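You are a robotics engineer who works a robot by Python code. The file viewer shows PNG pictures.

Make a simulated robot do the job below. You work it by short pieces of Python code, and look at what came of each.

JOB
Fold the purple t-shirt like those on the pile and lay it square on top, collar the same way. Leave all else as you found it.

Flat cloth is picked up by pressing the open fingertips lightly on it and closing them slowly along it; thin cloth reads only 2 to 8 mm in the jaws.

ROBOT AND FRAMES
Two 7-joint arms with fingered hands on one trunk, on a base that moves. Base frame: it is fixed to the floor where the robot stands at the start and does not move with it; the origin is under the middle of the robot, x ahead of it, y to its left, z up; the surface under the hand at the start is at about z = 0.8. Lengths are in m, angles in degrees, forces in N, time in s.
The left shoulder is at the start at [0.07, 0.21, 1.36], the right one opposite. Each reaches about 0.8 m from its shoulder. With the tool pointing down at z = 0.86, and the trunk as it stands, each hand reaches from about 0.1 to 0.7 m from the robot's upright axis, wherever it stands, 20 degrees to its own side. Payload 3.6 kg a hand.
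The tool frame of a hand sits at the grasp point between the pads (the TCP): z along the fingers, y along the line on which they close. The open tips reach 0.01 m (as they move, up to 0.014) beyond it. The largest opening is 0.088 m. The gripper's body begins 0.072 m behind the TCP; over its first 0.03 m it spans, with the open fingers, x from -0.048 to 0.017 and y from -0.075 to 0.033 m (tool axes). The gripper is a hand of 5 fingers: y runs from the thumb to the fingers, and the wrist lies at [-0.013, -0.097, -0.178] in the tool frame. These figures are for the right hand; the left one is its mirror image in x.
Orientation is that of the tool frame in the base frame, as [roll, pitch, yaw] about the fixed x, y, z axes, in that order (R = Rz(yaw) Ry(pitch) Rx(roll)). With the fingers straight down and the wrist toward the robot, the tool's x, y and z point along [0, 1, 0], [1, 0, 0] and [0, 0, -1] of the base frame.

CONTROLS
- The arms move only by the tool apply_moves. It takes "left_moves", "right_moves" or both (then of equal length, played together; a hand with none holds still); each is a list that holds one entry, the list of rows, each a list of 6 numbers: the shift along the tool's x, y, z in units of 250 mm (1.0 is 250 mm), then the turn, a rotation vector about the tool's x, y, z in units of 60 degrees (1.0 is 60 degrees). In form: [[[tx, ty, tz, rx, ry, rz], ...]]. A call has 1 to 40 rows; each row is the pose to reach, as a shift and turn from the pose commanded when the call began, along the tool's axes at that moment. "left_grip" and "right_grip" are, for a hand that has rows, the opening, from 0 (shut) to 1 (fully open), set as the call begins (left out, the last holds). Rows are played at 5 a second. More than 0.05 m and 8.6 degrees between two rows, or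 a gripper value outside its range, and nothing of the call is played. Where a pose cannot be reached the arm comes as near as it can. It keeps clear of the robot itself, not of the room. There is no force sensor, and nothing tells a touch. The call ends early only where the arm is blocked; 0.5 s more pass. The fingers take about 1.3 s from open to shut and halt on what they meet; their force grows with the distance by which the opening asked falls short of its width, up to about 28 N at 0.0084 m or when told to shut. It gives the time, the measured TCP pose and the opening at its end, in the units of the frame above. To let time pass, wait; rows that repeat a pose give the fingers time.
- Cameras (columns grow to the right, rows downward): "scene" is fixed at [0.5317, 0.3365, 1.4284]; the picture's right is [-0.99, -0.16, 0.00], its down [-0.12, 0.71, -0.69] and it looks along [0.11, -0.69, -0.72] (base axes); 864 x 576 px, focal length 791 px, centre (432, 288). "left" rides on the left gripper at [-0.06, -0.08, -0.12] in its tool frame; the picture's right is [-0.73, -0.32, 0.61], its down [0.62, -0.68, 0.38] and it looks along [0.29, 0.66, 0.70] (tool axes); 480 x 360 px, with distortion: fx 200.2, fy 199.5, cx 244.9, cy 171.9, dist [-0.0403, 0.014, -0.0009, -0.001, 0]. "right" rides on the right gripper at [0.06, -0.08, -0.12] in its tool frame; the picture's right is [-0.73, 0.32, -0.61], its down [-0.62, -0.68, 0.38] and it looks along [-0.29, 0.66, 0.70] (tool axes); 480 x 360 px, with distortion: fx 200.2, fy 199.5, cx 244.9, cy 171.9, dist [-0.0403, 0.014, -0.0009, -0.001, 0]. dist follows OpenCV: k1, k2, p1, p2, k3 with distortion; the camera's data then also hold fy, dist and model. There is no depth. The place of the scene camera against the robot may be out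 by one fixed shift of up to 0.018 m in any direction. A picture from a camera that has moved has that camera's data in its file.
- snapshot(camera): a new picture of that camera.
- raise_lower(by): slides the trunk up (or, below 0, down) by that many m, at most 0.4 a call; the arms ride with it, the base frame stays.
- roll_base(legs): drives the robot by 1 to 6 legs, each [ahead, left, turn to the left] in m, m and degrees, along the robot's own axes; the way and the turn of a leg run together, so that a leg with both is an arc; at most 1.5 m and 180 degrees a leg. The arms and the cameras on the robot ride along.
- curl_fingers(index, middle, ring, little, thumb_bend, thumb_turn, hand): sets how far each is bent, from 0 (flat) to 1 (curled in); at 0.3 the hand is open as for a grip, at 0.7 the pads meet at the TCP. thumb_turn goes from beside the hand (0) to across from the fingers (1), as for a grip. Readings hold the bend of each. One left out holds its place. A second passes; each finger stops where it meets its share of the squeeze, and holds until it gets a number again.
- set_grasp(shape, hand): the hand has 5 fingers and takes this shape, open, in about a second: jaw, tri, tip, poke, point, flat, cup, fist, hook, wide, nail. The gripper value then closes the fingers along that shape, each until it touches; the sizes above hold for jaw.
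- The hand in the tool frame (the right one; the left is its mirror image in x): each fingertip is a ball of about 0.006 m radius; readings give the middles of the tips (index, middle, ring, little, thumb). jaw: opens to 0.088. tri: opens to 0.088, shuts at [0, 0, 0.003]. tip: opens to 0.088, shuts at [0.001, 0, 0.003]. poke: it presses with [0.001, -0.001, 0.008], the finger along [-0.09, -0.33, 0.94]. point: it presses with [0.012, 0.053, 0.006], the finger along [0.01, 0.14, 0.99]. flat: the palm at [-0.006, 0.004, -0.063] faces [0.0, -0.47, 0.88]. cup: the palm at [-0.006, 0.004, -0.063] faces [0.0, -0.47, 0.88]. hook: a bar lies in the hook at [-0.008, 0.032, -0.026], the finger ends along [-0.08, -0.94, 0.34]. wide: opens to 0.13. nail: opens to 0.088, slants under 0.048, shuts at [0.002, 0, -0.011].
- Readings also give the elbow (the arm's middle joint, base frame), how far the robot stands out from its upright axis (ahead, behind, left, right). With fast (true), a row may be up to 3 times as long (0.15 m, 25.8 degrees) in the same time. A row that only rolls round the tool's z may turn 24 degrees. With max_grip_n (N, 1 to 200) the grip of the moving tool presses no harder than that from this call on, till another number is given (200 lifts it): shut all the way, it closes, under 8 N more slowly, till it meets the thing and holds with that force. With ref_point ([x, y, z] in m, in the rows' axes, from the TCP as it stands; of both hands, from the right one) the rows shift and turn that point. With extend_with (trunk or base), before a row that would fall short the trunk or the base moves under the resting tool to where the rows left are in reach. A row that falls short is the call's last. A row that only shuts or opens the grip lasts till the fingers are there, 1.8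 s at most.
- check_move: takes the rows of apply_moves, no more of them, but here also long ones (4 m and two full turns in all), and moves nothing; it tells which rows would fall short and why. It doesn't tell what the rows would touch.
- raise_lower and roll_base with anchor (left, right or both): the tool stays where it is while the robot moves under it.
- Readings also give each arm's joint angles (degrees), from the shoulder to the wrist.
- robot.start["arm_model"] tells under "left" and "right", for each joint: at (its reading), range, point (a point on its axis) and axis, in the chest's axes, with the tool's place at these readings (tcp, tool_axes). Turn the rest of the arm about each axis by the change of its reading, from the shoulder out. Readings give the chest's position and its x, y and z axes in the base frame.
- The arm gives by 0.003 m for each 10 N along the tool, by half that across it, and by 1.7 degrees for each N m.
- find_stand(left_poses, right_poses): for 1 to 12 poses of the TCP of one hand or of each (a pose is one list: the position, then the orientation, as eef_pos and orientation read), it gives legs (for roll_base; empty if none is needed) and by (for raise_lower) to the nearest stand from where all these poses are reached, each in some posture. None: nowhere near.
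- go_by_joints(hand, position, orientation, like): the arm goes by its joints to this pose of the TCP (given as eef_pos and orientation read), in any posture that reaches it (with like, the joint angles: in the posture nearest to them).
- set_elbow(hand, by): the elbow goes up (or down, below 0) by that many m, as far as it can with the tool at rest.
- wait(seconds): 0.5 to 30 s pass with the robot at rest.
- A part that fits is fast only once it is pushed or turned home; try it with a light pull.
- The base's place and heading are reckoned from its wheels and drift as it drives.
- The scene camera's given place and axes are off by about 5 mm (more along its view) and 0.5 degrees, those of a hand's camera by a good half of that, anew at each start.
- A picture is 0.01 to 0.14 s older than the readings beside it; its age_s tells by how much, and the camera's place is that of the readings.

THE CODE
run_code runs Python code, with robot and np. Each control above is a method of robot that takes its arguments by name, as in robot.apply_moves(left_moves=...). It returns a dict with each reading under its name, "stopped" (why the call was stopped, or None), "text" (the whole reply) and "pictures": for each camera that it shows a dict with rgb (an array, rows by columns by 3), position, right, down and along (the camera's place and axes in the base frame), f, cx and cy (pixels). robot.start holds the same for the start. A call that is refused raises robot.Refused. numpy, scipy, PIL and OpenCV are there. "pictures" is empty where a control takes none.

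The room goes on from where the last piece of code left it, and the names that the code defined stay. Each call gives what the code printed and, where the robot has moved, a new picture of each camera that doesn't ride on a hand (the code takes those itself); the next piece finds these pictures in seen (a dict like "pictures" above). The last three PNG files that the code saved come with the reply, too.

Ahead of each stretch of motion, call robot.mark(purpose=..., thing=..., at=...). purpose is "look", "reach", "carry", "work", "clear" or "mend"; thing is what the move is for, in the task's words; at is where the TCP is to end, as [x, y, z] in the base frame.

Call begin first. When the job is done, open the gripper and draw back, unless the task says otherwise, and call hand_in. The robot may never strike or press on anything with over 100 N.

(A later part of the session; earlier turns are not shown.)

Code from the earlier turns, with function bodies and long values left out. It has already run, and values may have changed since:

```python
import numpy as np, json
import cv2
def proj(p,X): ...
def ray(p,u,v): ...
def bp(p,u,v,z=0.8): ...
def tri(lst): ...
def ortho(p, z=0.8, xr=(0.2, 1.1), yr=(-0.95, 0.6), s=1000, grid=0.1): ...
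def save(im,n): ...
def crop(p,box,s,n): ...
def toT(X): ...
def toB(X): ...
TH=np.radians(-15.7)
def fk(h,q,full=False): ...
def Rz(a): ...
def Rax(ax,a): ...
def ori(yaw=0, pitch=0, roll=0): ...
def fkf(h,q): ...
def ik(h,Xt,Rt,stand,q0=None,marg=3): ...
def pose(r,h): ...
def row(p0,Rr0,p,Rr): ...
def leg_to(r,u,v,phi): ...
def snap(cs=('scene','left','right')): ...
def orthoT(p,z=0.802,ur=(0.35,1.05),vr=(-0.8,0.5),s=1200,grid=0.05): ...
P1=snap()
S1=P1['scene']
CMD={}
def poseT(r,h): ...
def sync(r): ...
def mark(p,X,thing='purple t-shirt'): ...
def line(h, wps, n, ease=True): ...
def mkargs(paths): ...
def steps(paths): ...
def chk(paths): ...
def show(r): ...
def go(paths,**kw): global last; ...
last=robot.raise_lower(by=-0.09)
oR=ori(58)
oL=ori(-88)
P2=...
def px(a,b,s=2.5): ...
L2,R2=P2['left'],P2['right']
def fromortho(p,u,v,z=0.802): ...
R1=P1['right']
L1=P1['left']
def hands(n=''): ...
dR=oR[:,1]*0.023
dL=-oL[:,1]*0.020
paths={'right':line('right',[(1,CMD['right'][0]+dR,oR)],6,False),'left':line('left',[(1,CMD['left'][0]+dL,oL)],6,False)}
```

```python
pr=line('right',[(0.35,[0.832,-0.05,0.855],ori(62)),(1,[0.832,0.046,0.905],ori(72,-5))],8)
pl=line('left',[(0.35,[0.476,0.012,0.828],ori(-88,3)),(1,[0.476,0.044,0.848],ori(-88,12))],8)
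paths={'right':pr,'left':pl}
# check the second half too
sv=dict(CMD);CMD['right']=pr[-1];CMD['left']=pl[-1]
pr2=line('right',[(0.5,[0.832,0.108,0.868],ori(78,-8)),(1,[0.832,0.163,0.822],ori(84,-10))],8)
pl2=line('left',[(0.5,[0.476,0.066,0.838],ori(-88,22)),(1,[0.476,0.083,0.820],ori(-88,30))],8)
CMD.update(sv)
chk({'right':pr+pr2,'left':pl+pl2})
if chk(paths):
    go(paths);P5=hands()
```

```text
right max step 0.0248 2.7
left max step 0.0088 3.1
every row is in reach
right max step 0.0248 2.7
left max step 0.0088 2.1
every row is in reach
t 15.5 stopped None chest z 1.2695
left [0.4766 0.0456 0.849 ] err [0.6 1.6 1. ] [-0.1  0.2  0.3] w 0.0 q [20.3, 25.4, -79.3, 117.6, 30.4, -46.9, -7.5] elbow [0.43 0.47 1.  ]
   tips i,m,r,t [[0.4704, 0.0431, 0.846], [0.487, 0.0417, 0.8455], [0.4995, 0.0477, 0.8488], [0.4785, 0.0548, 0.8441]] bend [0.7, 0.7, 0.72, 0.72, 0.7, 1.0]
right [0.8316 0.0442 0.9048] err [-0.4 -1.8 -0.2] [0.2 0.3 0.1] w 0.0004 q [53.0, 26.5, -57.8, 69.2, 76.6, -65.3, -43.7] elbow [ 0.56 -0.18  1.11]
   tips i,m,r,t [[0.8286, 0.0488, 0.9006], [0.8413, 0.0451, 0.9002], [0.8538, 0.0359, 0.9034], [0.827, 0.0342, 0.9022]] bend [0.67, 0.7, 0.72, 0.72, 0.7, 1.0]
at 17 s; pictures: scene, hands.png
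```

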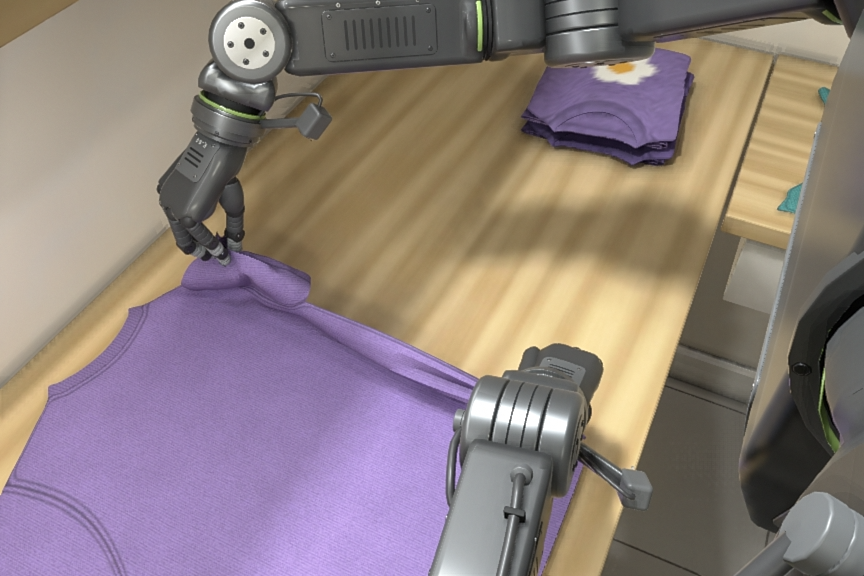

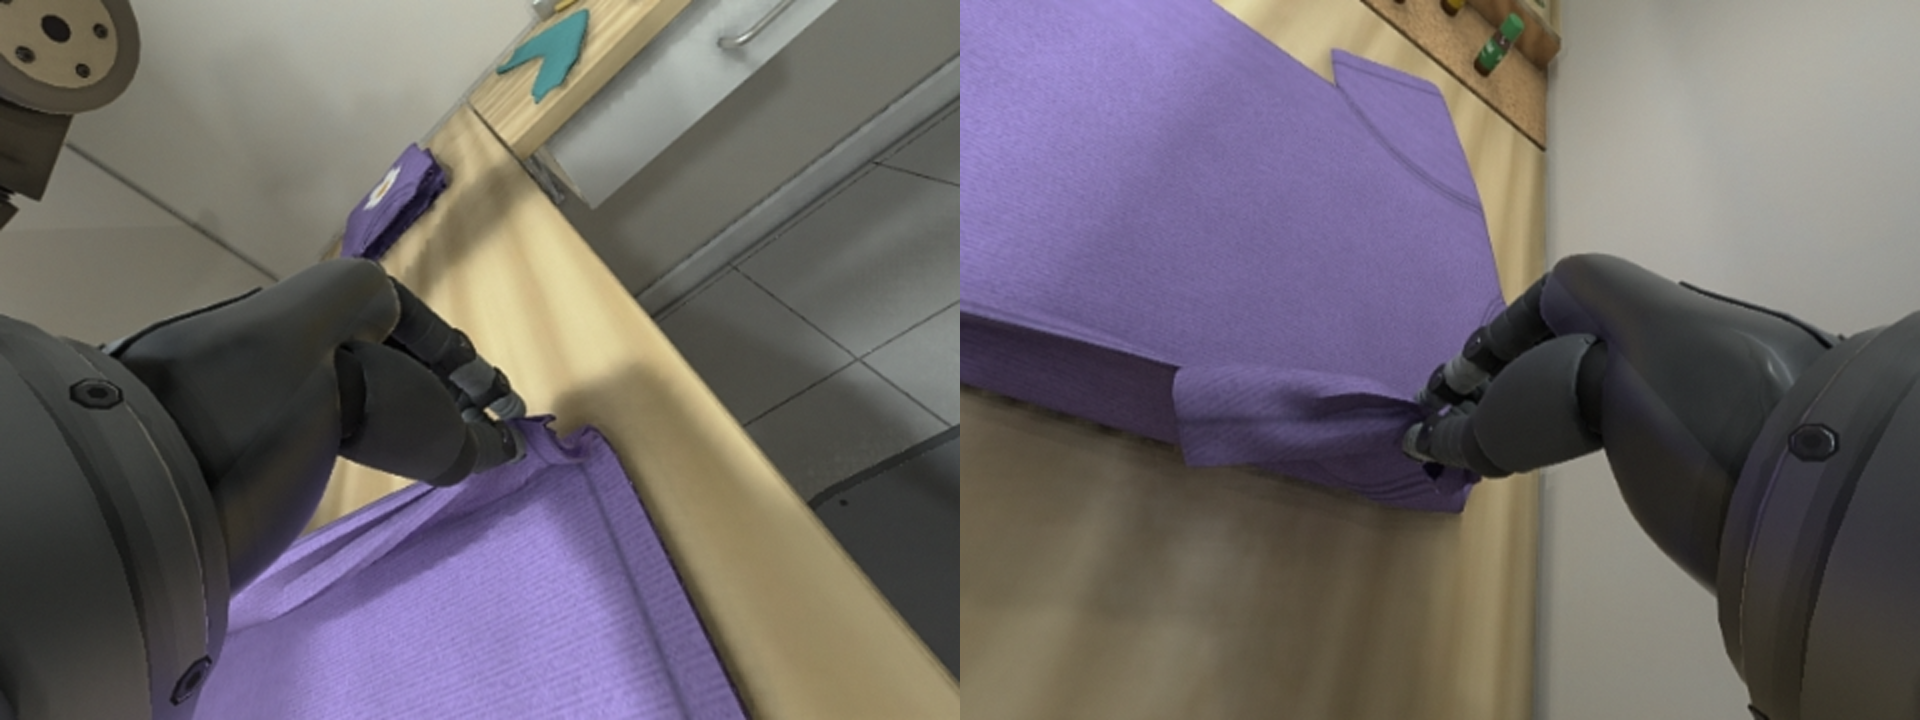

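```python
crop(P5['left'],(100,180,340,360),5,'c1.png')
crop(P5['right'],(0,130,280,290),5,'c2.png')
crop(P5['scene'],(150,220,500,440),4,'c3.png')
print('left cam: roll end',toT(bp(P5['left'],597/2,428/2,0.805)).round(3),toT(bp(P5['left'],585/2,461/2,0.805)).round(3))
print('right cam: roll',[toT(bp(P5['right'],(a-960)/2,b/2,0.803)).round(3) for a,b in [(1463,512),(1300,487),(1170,440),(962,388)]])
```

```text
left cam: roll end [0.456 0.041 0.805] [0.467 0.052 0.805]
right cam: roll [array([0.924, 0.028, 0.803]), array([0.816, 0.022, 0.803]), array([0.751, 0.029, 0.803]), array([0.678, 0.03 , 0.803])]
at 17 s; pictures: c1.png, c2.png, c3.png
```

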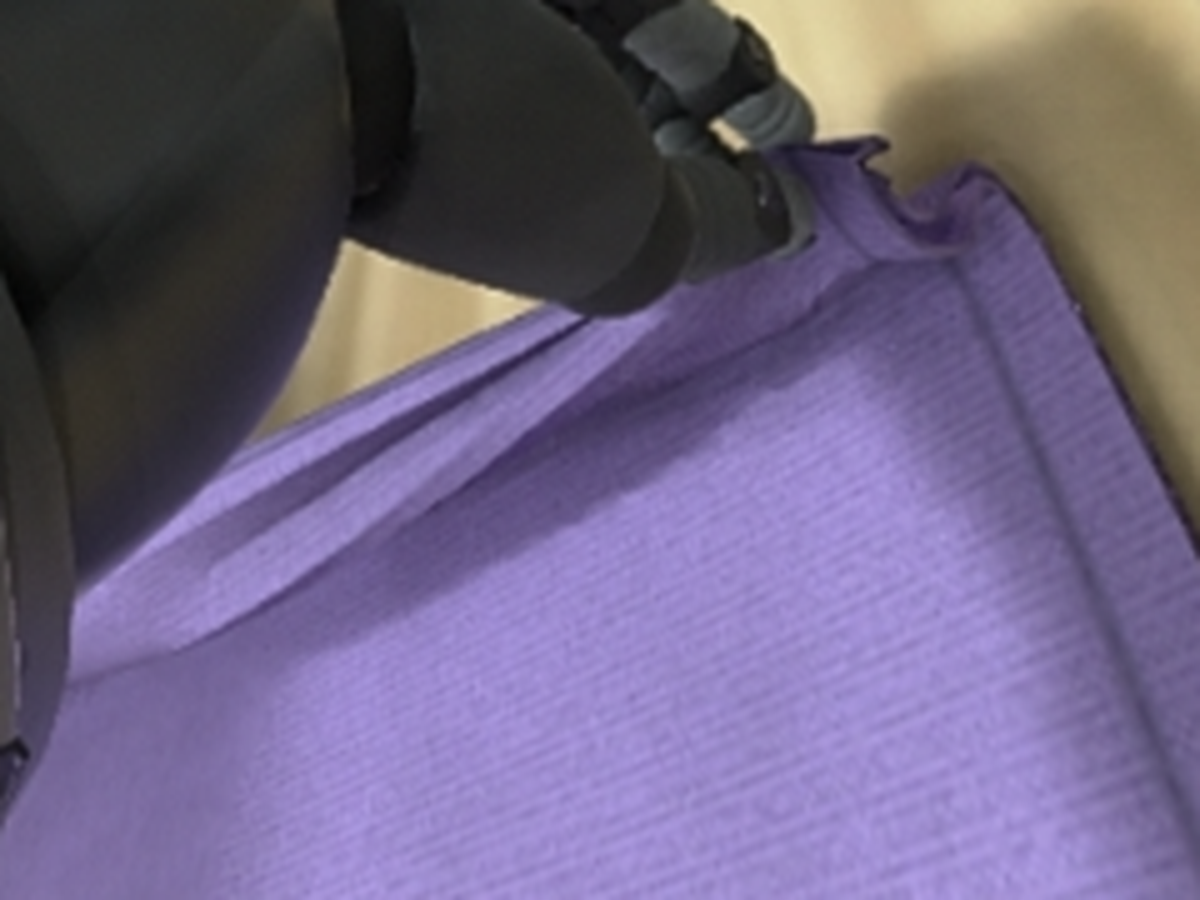

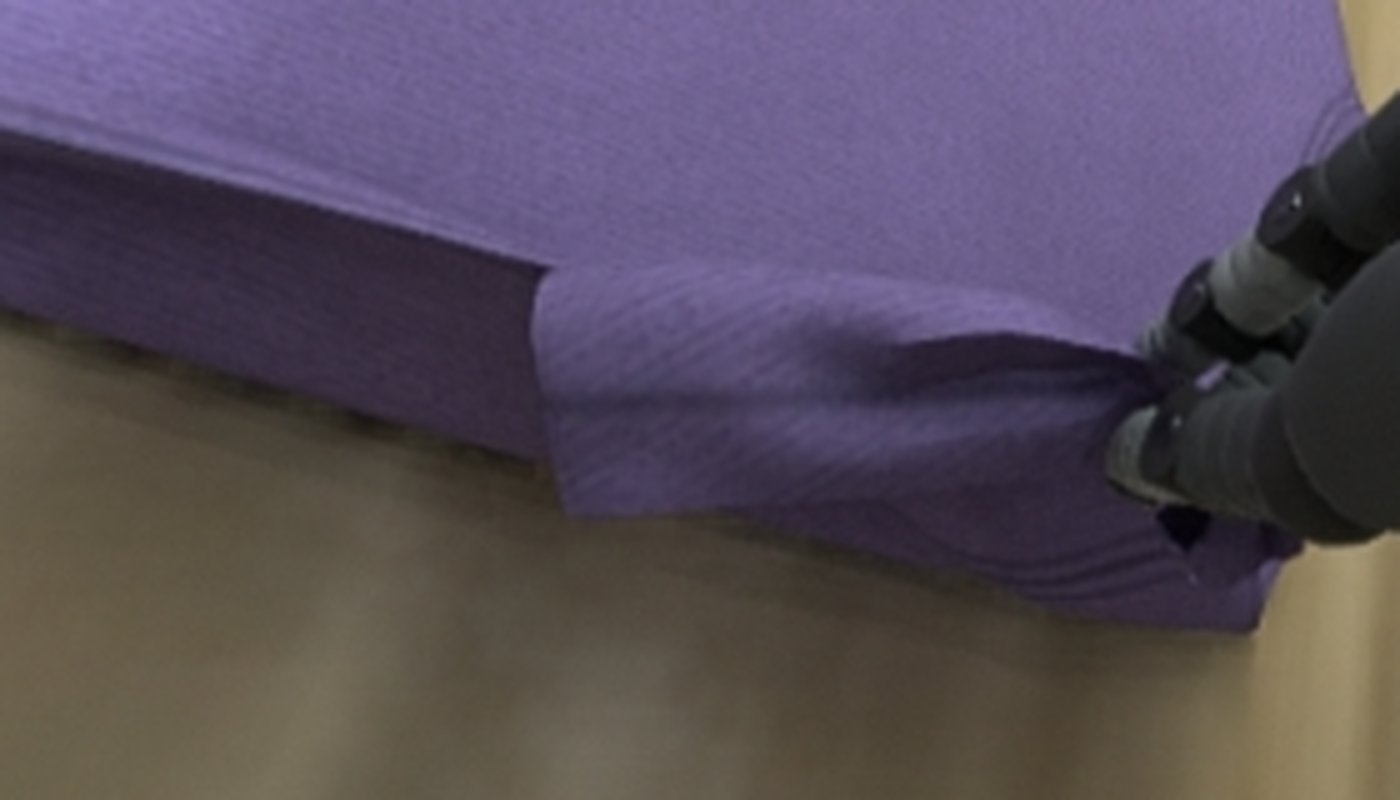

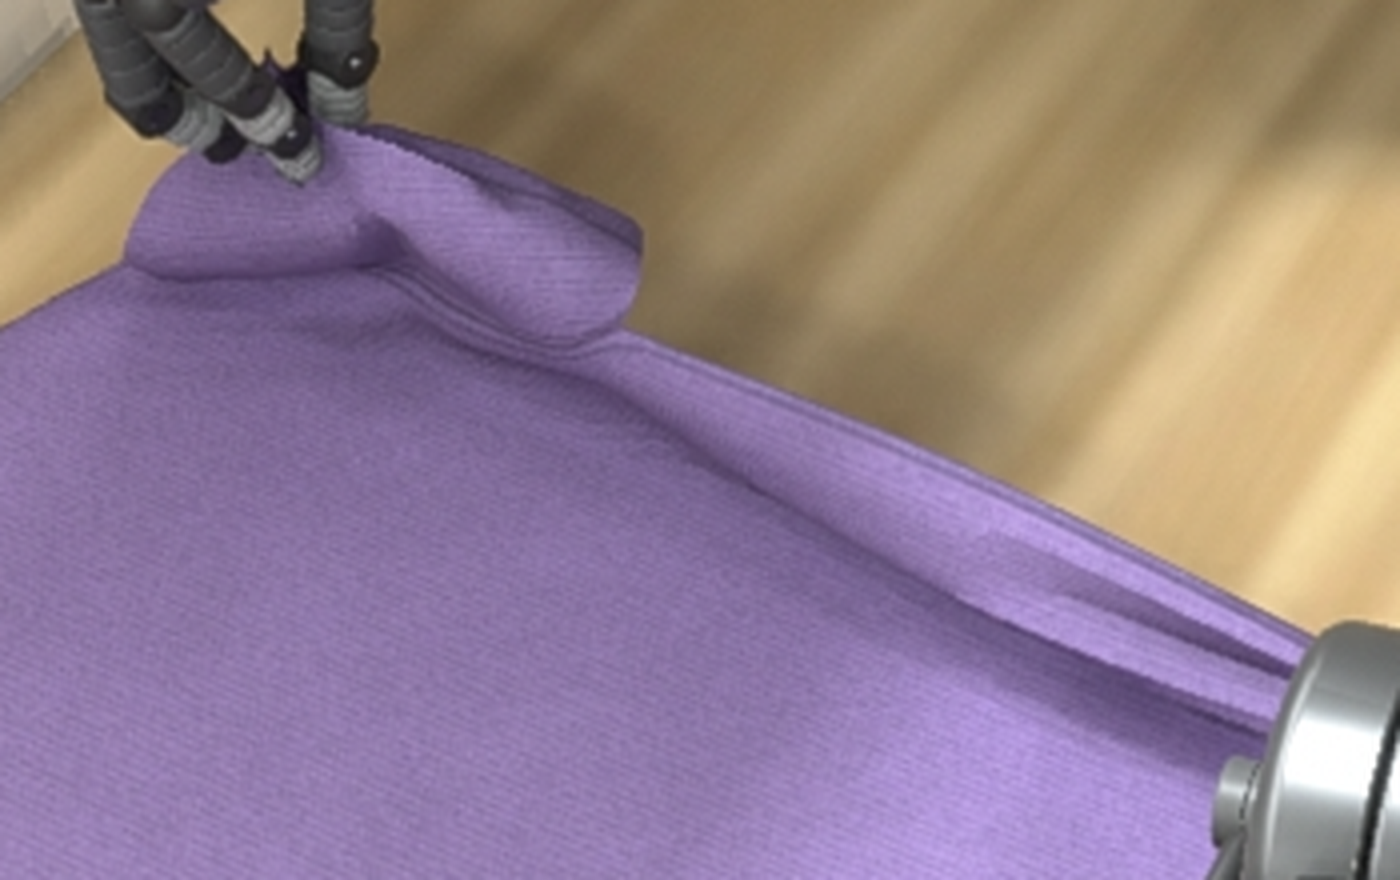

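```python
pr2=line('right',[(0.5,[0.832,0.108,0.875],ori(78,-10)),(1,[0.832,0.160,0.828],ori(86,-15))],8)
pl2=line('left',[(0.5,[0.474,0.070,0.842],ori(-88,24)),(1,[0.473,0.090,0.824],ori(-88,35))],8)
paths={'right':pr2,'left':pl2}
if chk(paths):
    go(paths,left_grip=0,right_grip=0,max_grip_n=14);P6=hands()
    save(orthoT(P6['scene'],0.808,(0.40,1.0),(-0.1,0.35),1800,0.02),'o_scene.png')
```

```text
right max step 0.0211 2.9
left max step 0.0078 3.7
every row is in reach
t 19.5 stopped None chest z 1.269
left [0.4735 0.0919 0.8239] err [ 0.5  1.9 -0.1] [ 0.1  0.3 -0. ] w 0.0 q [35.1, 38.6, -104.4, 108.6, 52.2, 6.1, -23.2] elbow [0.47 0.53 1.05]
   tips i,m,r,t [[0.4658, 0.0888, 0.8227], [0.4807, 0.0869, 0.8211], [0.4964, 0.0937, 0.8232], [0.4742, 0.0976, 0.8157]] bend [0.7, 0.7, 0.72, 0.72, 0.7, 1.0]
right [0.8304 0.1597 0.827 ] err [-1.6 -0.3 -1. ] [-0.1 -0.2 -0. ] w 0.0004 q [58.2, -4.1, -64.9, 29.3, 71.3, -62.7, -62.0] elbow [ 0.59 -0.01  1.12]
   tips i,m,r,t [[0.8214, 0.1634, 0.8221], [0.8385, 0.1622, 0.8221], [0.8539, 0.1568, 0.826], [0.8264, 0.1485, 0.826]] bend [0.69, 0.7, 0.72, 0.72, 0.7, 1.0]
at 20 s; pictures: scene, hands.png, o_scene.png
```

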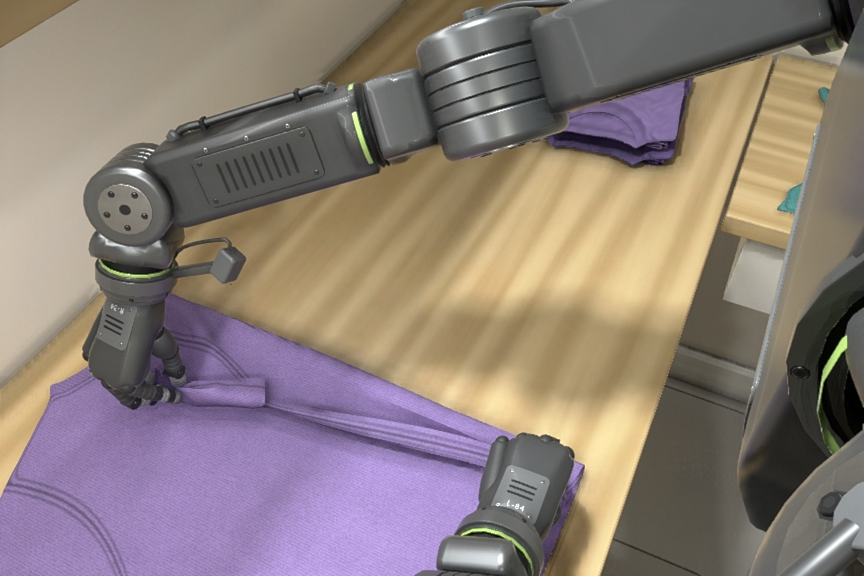

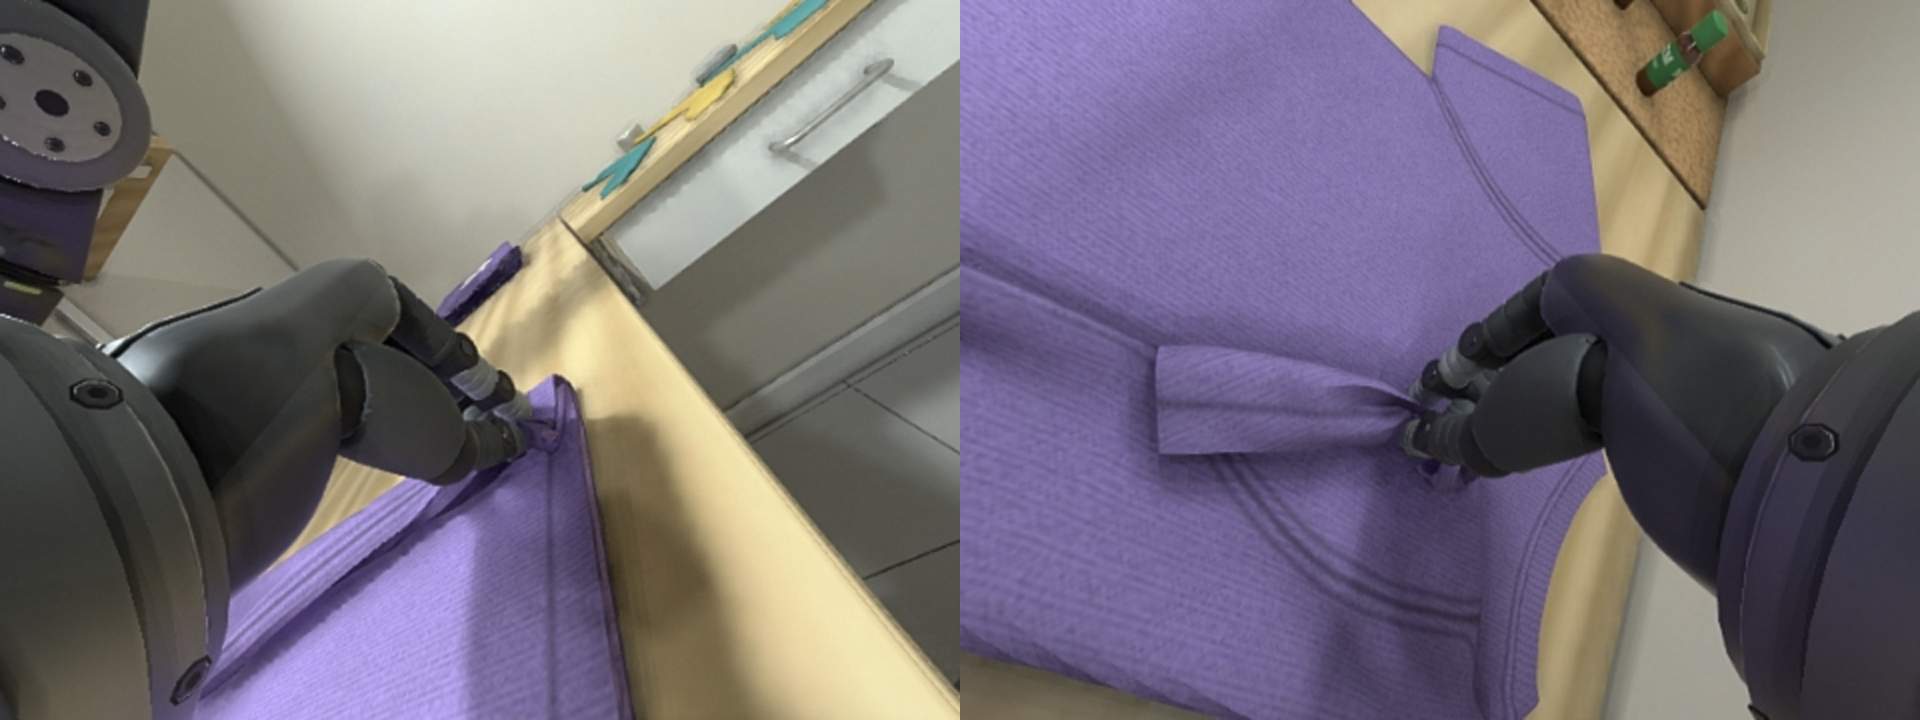

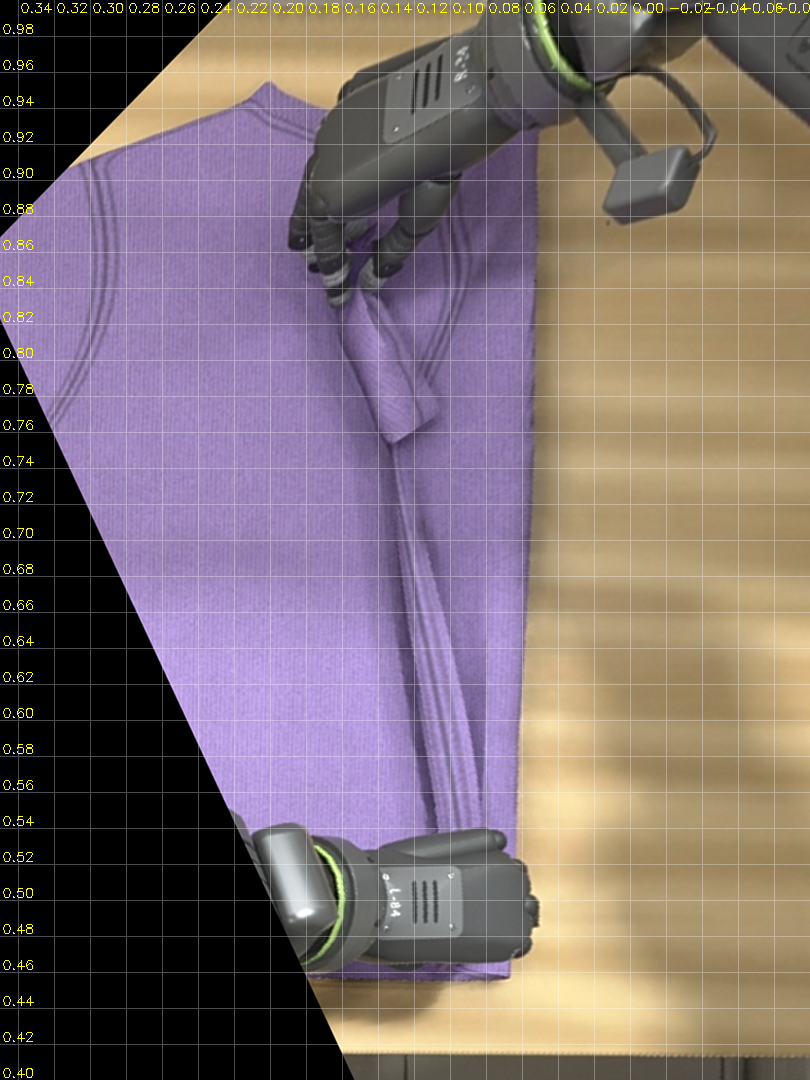

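```python
print(toT(bp(P6['left'],557/2,376/2,0.811)).round(3),[toT(bp(P6['right'],(a-960)/2,b/2,0.805)).round(3) for a,b in [(962,628),(1200,680),(1400,718)]])
mark('clear',[0.82,0.24,0.83])
pr=line('right',[(0.15,[0.832,0.163,0.827],ori(86,-14)),(0.45,[0.830,0.185,0.823],ori(84,-8)),(1,[0.818,0.255,0.823],ori(78,5))],10,False)
pl=line('left',[(0.15,[0.473,0.092,0.830],ori(-88,30)),(0.45,[0.474,0.112,0.826],ori(-88,14)),(1,[0.478,0.170,0.823],ori(-88,0))],10,False)
paths={'right':pr,'left':pl}
if chk(paths):
    go(paths,left_grip=0.035/0.088,right_grip=0.035/0.088);P7=hands()
    save(orthoT(P7['scene'],0.808,(0.40,1.0),(-0.1,0.35),1800,0.02),'o_scene.png')
```

```text
[0.455 0.058 0.811] [array([0.749, 0.053, 0.805]), array([0.808, 0.056, 0.805]), array([0.881, 0.062, 0.805])]
right max step 0.0159 2.6
left max step 0.0126 5.3
every row is in reach
t 22.1 stopped None chest z 1.2693
left [0.4785 0.1705 0.8234] err [0.5 0.5 0.4] [-0.3 -0.   0.1] w 0.0347 q [19.8, 43.1, -77.7, 125.4, 35.2, -50.1, -12.3] elbow [0.41 0.55 1.04]
   tips i,m,r,t [[0.4743, 0.1466, 0.8207], [0.4897, 0.1479, 0.8208], [0.5028, 0.1476, 0.8244], [0.4777, 0.1945, 0.8202]] bend [0.54, 0.54, 0.54, 0.54, 0.55, 1.0]
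right [0.8127 0.257  0.8238] err [-5.3  2.   0.8] [-0.1  0.1  0.1] w 0.0346 q [57.1, -4.0, -80.7, 34.2, 100.1, -40.8, -60.9] elbow [ 0.58 -0.01  1.11]
   tips i,m,r,t [[0.8129, 0.281, 0.8229], [0.8265, 0.2784, 0.8225], [0.84, 0.2753, 0.8255], [0.8079, 0.2331, 0.8184]] bend [0.54, 0.54, 0.54, 0.54, 0.54, 1.0]
at 22 s; pictures: scene, hands.png, o_scene.png
```

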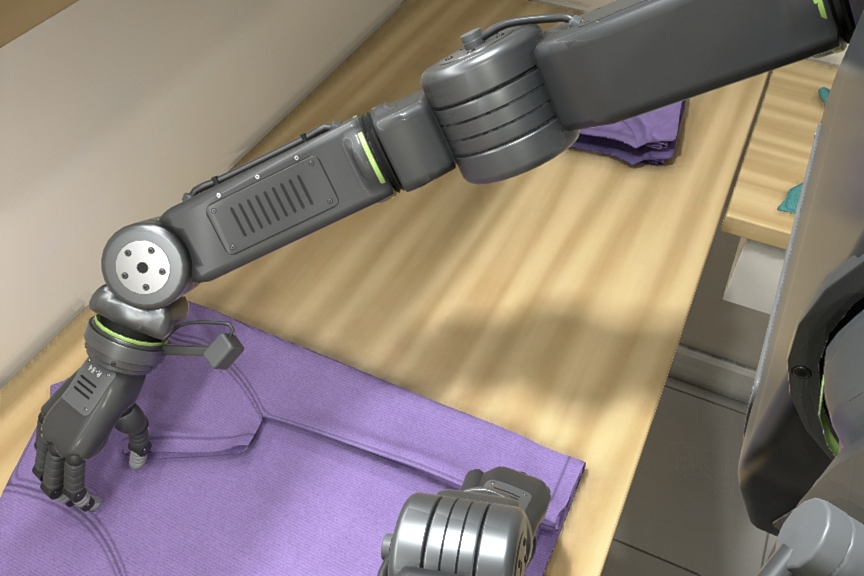

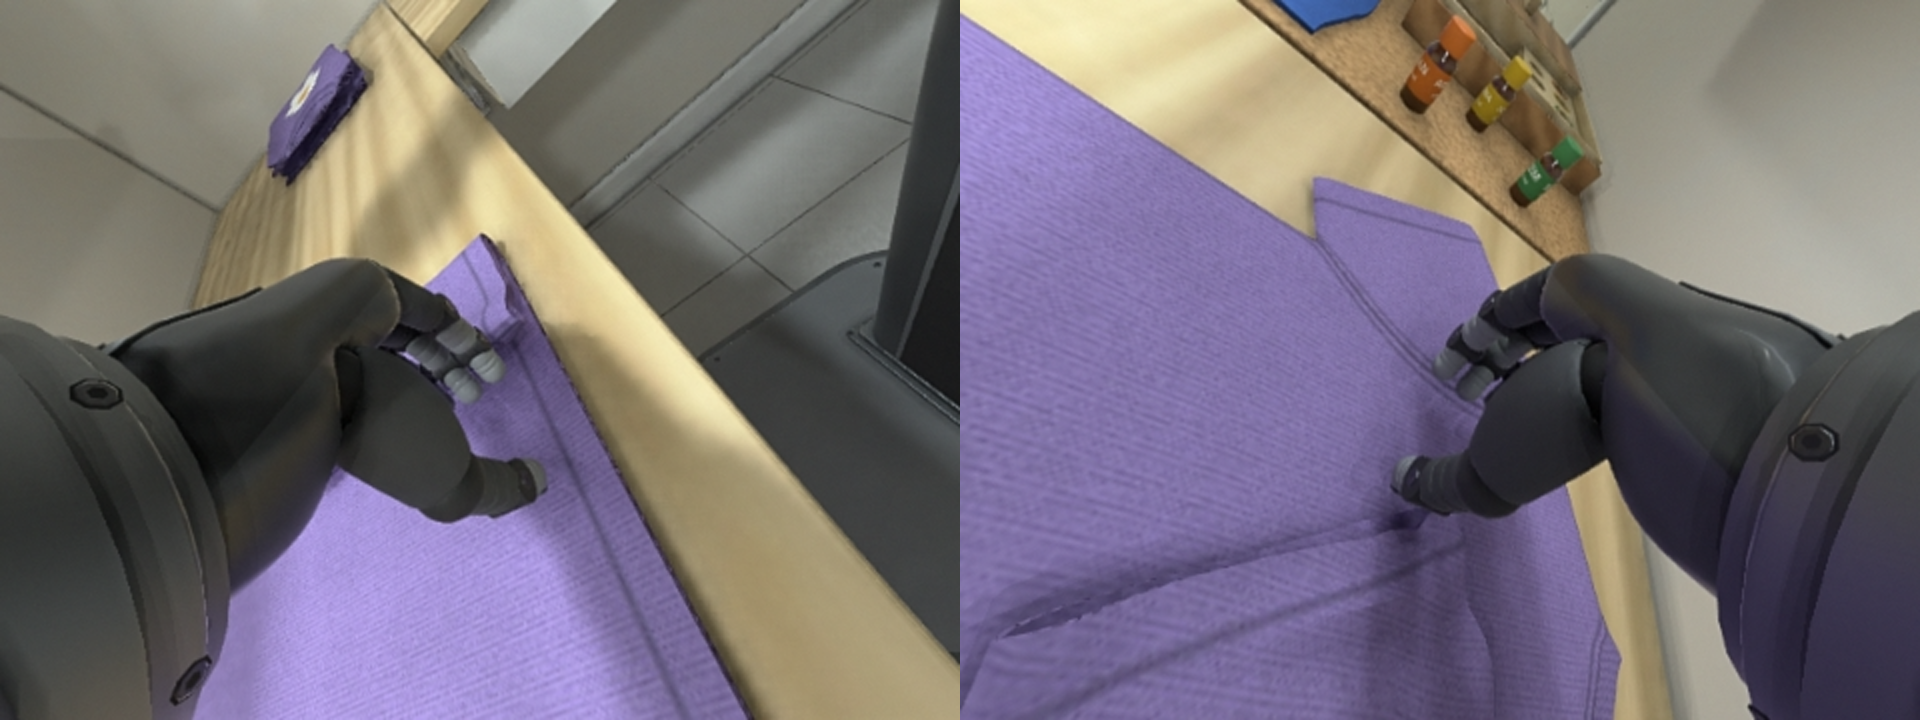

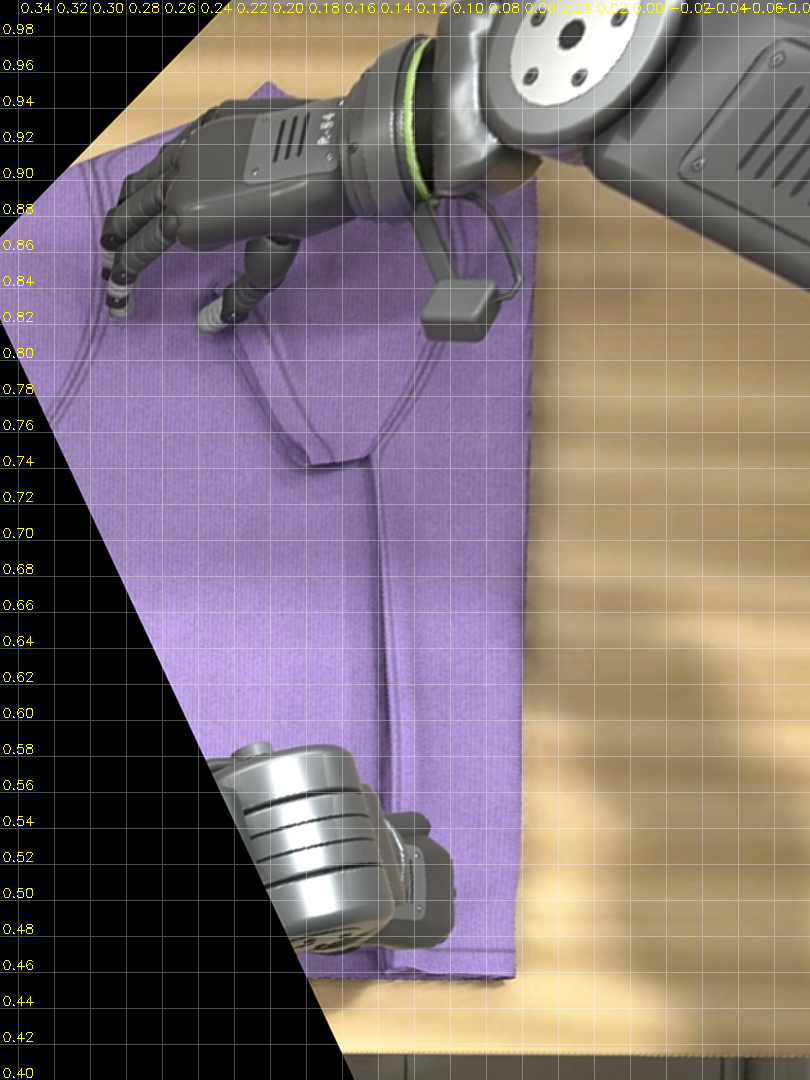

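```python
R7,L7=P7['right'],P7['left']
print('cuff low',toT(bp(R7,(1316-960)/2,177/2,0.805)).round(4),'tip',toT(bp(R7,(1472-960)/2,224/2,0.805)).round(4),'armpit',toT(bp(R7,(1314-960)/2,238/2,0.805)).round(4),'side',toT(bp(R7,1,15/2,0.805)).round(4))
print('right sleeve tip',toT(bp(R7,(1420-960)/2,522/2,0.809)).round(4),'collar',toT(bp(R7,(1621-960)/2,660/2,0.804)).round(4))
print('bottles',[toT(bp(R7,(a-960)/2,b/2,0.8)).round(3) for a,b in [(1413,103),(1477,125),(1520,200)]])
print('hem fold',toT(bp(L7,483/2,235/2,0.811)).round(4),toT(bp(L7,428/2,286/2,0.811)).round(4),'hem',toT(bp(L7,745/2,718/2,0.805)).round(4))
def segd(a,b,c,d):
    s=np.linspace(0,1,12)[:,None];A=a+s*(b-a);B=c+s*(d-c)
    return np.min(np.linalg.norm(A[:,None]-B[None],axis=2))
def caps(h,X,Rr,ps,w=0.05):
    m=1 if h=='right' else -1
    f=lambda x,y,z:X+Rr@np.array([m*x,y,z])
    return [(ps[1],ps[3],0.055),(ps[3],ps[5],0.05),(ps[5],f(-0.013,-0.04,-0.1),0.045),(f(-0.013,-0.04,-0.1),f(-0.013,0.01,-0.06),0.038),
            (f(-0.013,0.01,-0.06),f(-0.013,w/2+0.012,-0.01),0.03),(f(0,-0.035,-0.06),f(0,-w/2-0.006,0),0.015),(f(0.06,-0.08,-0.12),f(0.0,-0.06,-0.13),0.025)]
def standof(r):
    x,y,hd=r['robot x, y, heading'];c=toT(r['chest position']);return (c[0],c[1],hd-np.degrees(TH),c[2])
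def sim(paths,st=None,every=1,verbose=True,w=0.05):
    st=st or standof(last);q={h:np.array(last[h+'_joint angles']) for h in ('left','right')};n=len(list(paths.values())[0]);out=[]
    for i in range(0,n,every):
        C={};es=[]
        for h in ('left','right'):
            X,Rr=paths[h][i] if h in paths else CMD[h]
            q[h],e,ps=ik(h,X,Rr,st,q[h],marg=1);C[h]=caps(h,np.array(X),Rr,ps,w);es.append(e)
        d=min(segd(a,b,c,d_)-r1-r2 for a,b,r1 in C['left'] for c,d_,r2 in C['right'])
        out.append(f'{d*1000:.0f}'+('!' if max(es)>0.003 else ''))
    print('clearance',*out)
oL=ori(-58);oR=ori(88)
pr=line('right',[(0.12,[0.805,0.24,0.855],ori(76,5)),(0.5,[0.60,0.10,0.875],ori(72,0)),(0.75,[0.49,0.18,0.86],ori(84)),(1,[0.477,0.305,0.83],oR)],22)
pl=line('left',[(0.12,[0.48,0.2,0.855],ori(-86)),(0.5,[0.62,0.39,0.885],ori(-66)),(0.75,[0.76,0.40,0.87],ori(-60)),(1,[0.82,0.387,0.83],oL)],22)
paths={'right':pr,'left':pl}
sim(paths);chk(paths)
```

```text
cuff low [0.7332 0.3638 0.805 ] tip [0.8313 0.4264 0.805 ] armpit [0.7464 0.3249 0.805 ] side [0.6241 0.3236 0.805 ]
right sleeve tip [0.8235 0.2227 0.809 ] collar [0.9513 0.194  0.804 ]
bottles [array([0.761, 0.532, 0.8  ]), array([0.825, 0.599, 0.8  ]), array([0.886, 0.53 , 0.8  ])]
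hem fold [0.4526 0.056  0.811 ] [0.4982 0.056  0.811 ] hem [0.4534 0.2701 0.805 ]
clearance 183 181 178 173 160 148 152 136 133 153 172 183 203 231 248 242 236 230 223 216 210 204
right max step 0.0444 2.7
left max step 0.0419 3.0
every row is in reach
at 22 s; pictures: scene
```

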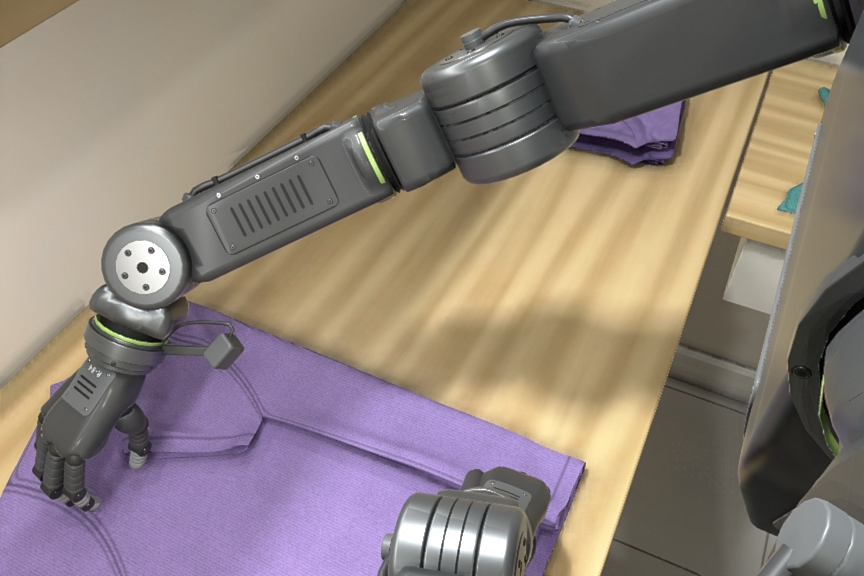

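```python
pr=line('right',[(0.12,[0.805,0.245,0.855],ori(76,5)),(0.5,[0.61,0.16,0.87],ori(74,0)),(0.75,[0.50,0.22,0.855],ori(84)),(1,[0.477,0.303,0.83],oR)],19)
pl=line('left',[(0.12,[0.48,0.205,0.855],ori(-86)),(0.5,[0.62,0.37,0.875],ori(-68)),(0.75,[0.76,0.385,0.865],ori(-60)),(1,[0.82,0.383,0.83],oL)],19)
paths={'right':pr,'left':pl}
sim(paths)
if chk(paths):
    mark('reach',[0.82,0.383,0.81])
    go(paths,left_grip=0.05/0.088,right_grip=0.045/0.088);P8=hands()
    save(orthoT(P8['right'],0.805,(0.40,0.62),(0.2,0.42),4000,0.02),'o_right.png')
    save(orthoT(P8['left'],0.805,(0.66,0.98),(0.02,0.48),3000,0.02),'o_left.png')
```

```text
clearance 183 180 177 165 146 132 114 81 82 97 130 177 194 198 202 206 207 206 203
right max step 0.0436 2.6
left max step 0.043 3.1
every row is in reach
t 27.3 stopped None chest z 1.27
left [0.8176 0.3842 0.8293] err [-2.4  1.2 -0.7] [-0.2  0.3  0.2] w 0.0482 q [44.6, 41.8, -61.0, 66.5, 91.7, -46.9, -52.8] elbow [0.51 0.54 1.11]
   tips i,m,r,t [[0.8301, 0.3544, 0.8271], [0.842, 0.3633, 0.8264], [0.8537, 0.3703, 0.8296], [0.801, 0.4101, 0.826]] bend [0.48, 0.47, 0.48, 0.47, 0.48, 1.0]
right [0.474  0.3009 0.8286] err [-3.  -2.1 -1.4] [ 0.   0.1 -0.3] w 0.0433 q [42.6, 9.5, -101.5, 106.8, 28.3, -52.7, 19.3] elbow [ 0.53 -0.08  1.04]
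   tips i,m,r,t [[0.4701, 0.3286, 0.8262], [0.4836, 0.329, 0.8257], [0.4981, 0.329, 0.8289], [0.4733, 0.2715, 0.8254]] bend [0.5, 0.5, 0.5, 0.49, 0.5, 1.0]
at 27 s; pictures: scene, hands.png, o_right.png, o_left.png
```

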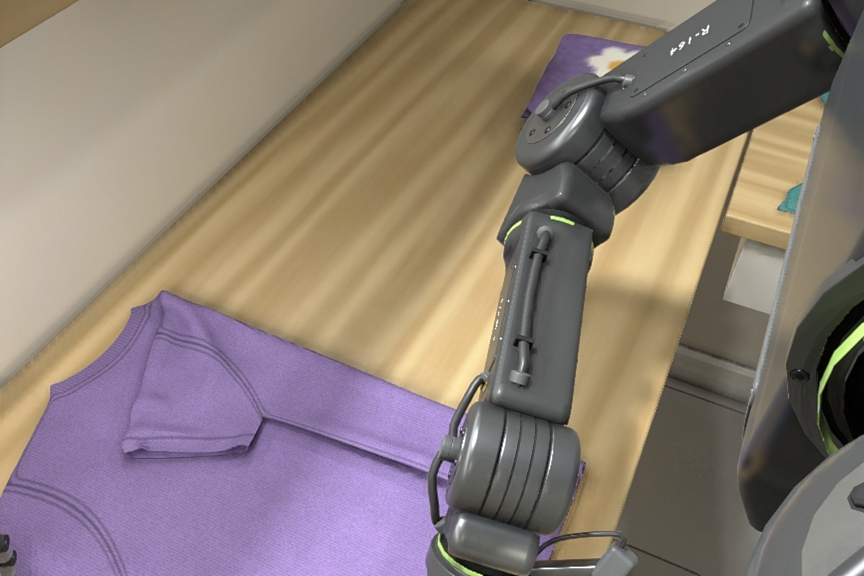

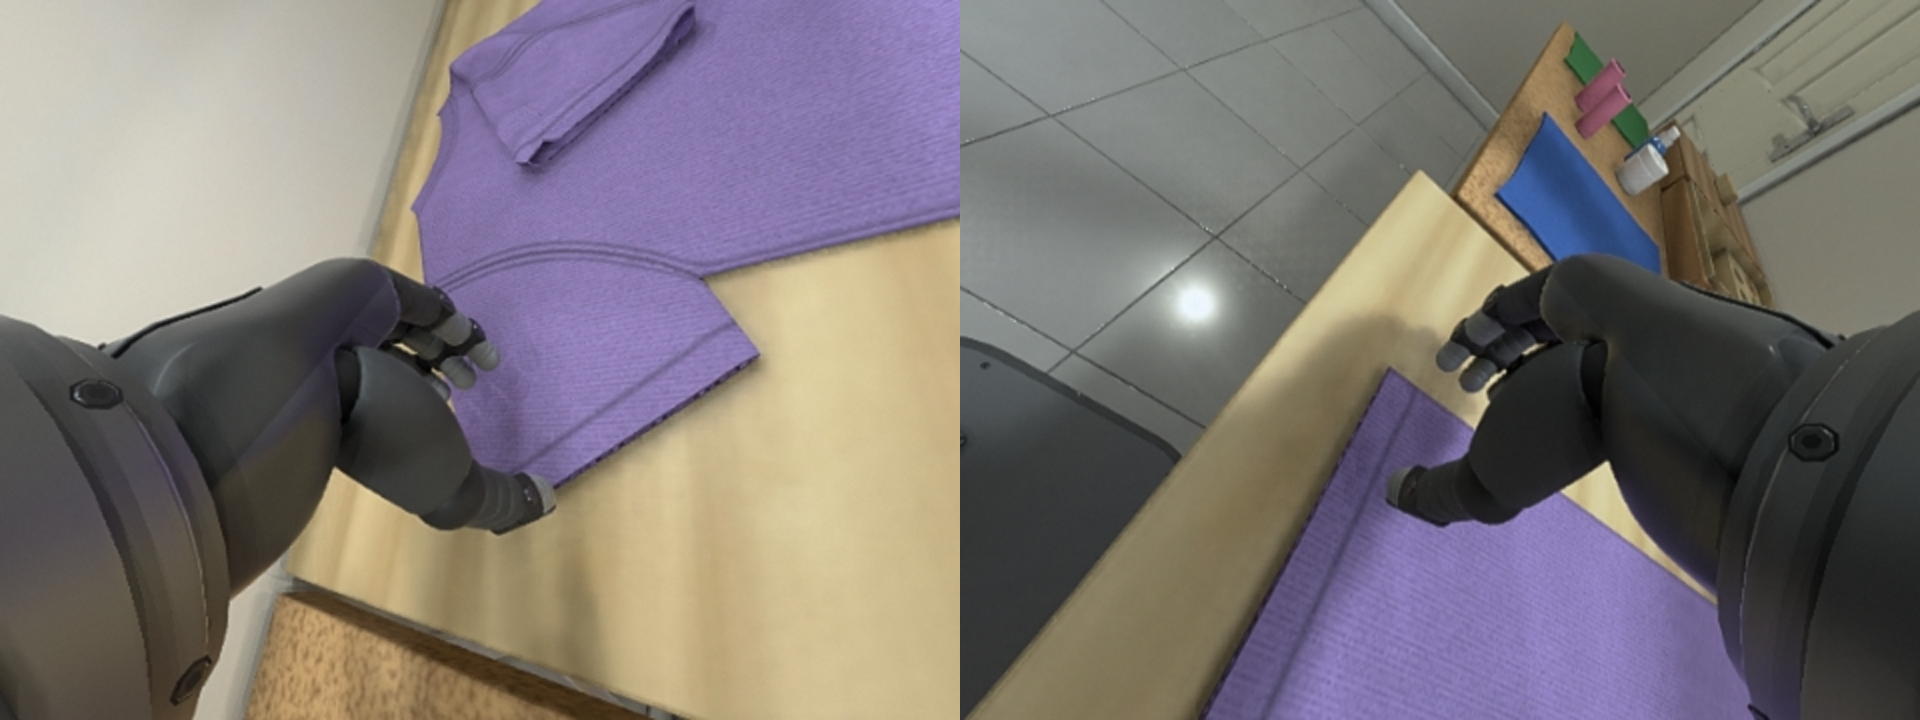

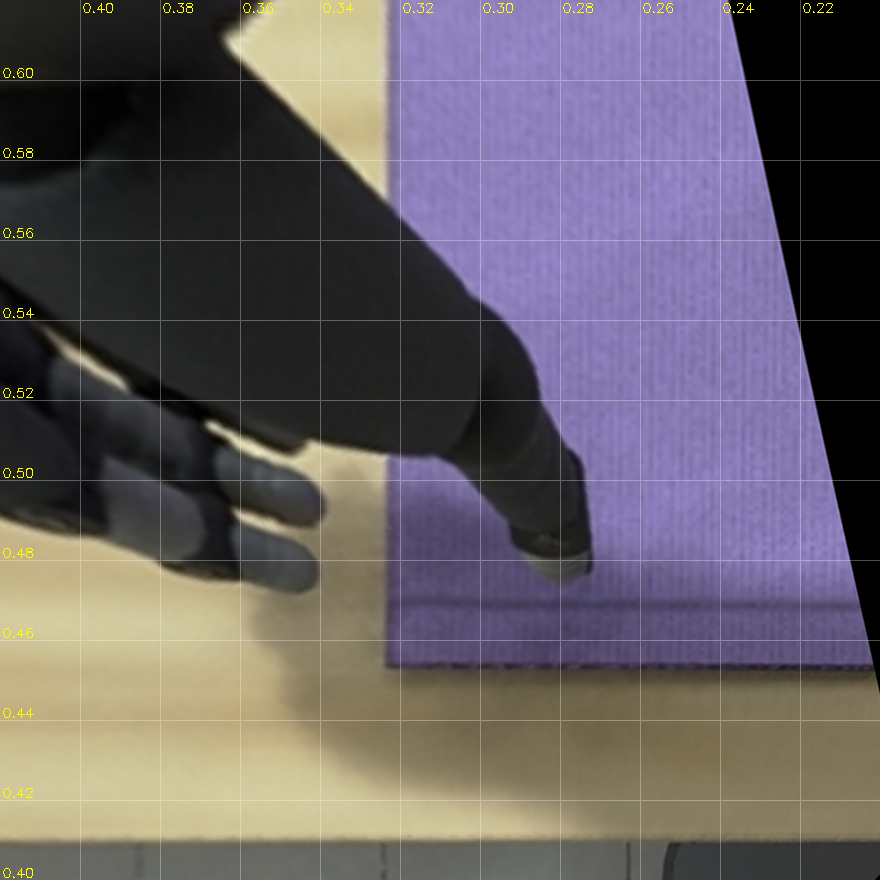

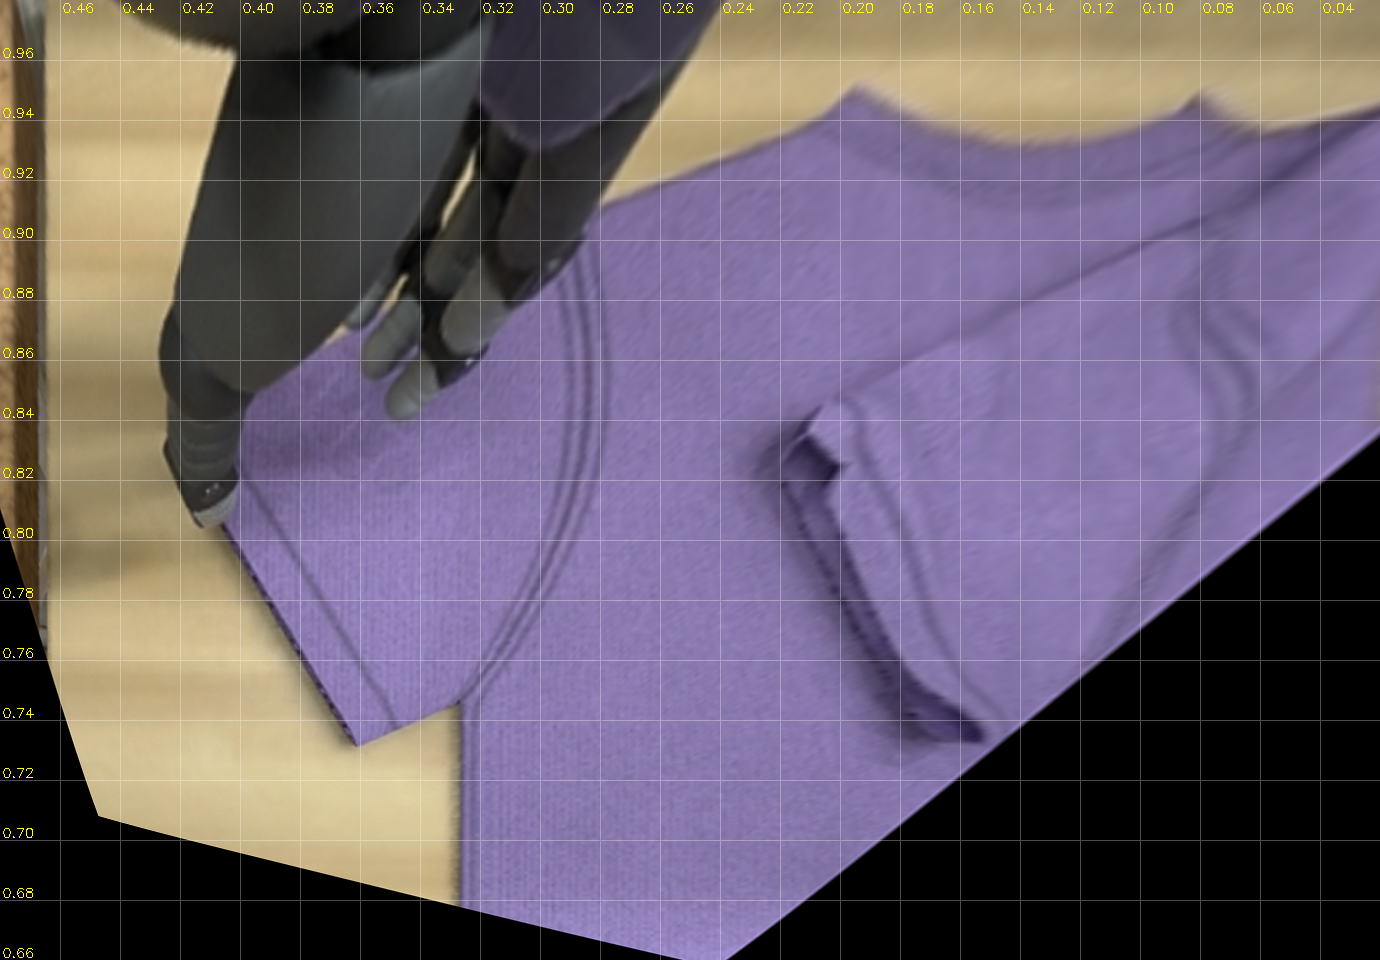

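```python
paths={'left':line('left',[(0.6,[0.822,0.381,0.816],oL),(1,[0.822,0.381,0.808],oL)],5),
       'right':line('right',[(0.6,[0.479,0.302,0.817],oR),(1,[0.479,0.302,0.8085],oR)],5)}
go(paths)
mark('work',[0.83,0.138,0.83])
dL=oL[:,1]*0.023;dR=-oR[:,1]*0.019
paths={'right':line('right',[(1,CMD['right'][0]+dR,oR)],6,False),'left':line('left',[(1,CMD['left'][0]+dL,oL)],6,False)}
go(paths,left_grip=0,right_grip=0,max_grip_n=7)
P9=hands()
```

```text
t 28.8 stopped None chest z 1.2706
left [0.8205 0.381  0.8115] err [-1.5  0.   3.5] [-0.4  0.   0.2] w 0.0489 q [44.6, 38.8, -62.2, 60.7, 94.4, -45.2, -57.6] elbow [0.52 0.53 1.1 ]
   tips i,m,r,t [[0.8324, 0.3533, 0.8088], [0.8448, 0.3598, 0.8085], [0.8566, 0.3671, 0.812], [0.8034, 0.4077, 0.8088]] bend [0.48, 0.48, 0.48, 0.47, 0.48, 1.0]
right [0.475  0.3015 0.8114] err [-4.  -0.5  2.9] [-0.3  0.1 -0.2] w 0.0442 q [41.6, 9.1, -102.2, 102.9, 28.1, -49.7, 17.9] elbow [ 0.52 -0.08  1.04]
   tips i,m,r,t [[0.4711, 0.3292, 0.8089], [0.4846, 0.3296, 0.8083], [0.4991, 0.3297, 0.8115], [0.4744, 0.2715, 0.8087]] bend [0.5, 0.5, 0.5, 0.49, 0.5, 1.0]
t 30.7 stopped None chest z 1.2706
left [0.8332 0.3601 0.8114] err [-0.9 -1.4  3.4] [-0.3 -0.1  0.3] w 0.0014 q [46.4, 34.9, -62.6, 57.1, 93.1, -45.5, -56.8] elbow [0.53 0.51 1.1 ]
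   tips i,m,r,t [[0.8324, 0.353, 0.8068], [0.8434, 0.3597, 0.8075], [0.8556, 0.3678, 0.8111], [0.8268, 0.3706, 0.8088]] bend [0.68, 0.69, 0.7, 0.69, 0.67, 1.0]
right [0.4768 0.2814 0.8128] err [-1.5 -1.6  4.3] [-0.1  0.1 -0.2] w 0.0002 q [41.8, 12.9, -102.3, 106.3, 27.7, -49.1, 17.6] elbow [ 0.52 -0.1   1.04]
   tips i,m,r,t [[0.4719, 0.2861, 0.8079], [0.487, 0.2832, 0.8079], [0.4991, 0.2853, 0.8125], [0.4754, 0.2706, 0.8096]] bend [0.68, 0.7, 0.7, 0.7, 0.68, 1.0]
at 31 s; pictures: scene, hands.png
```

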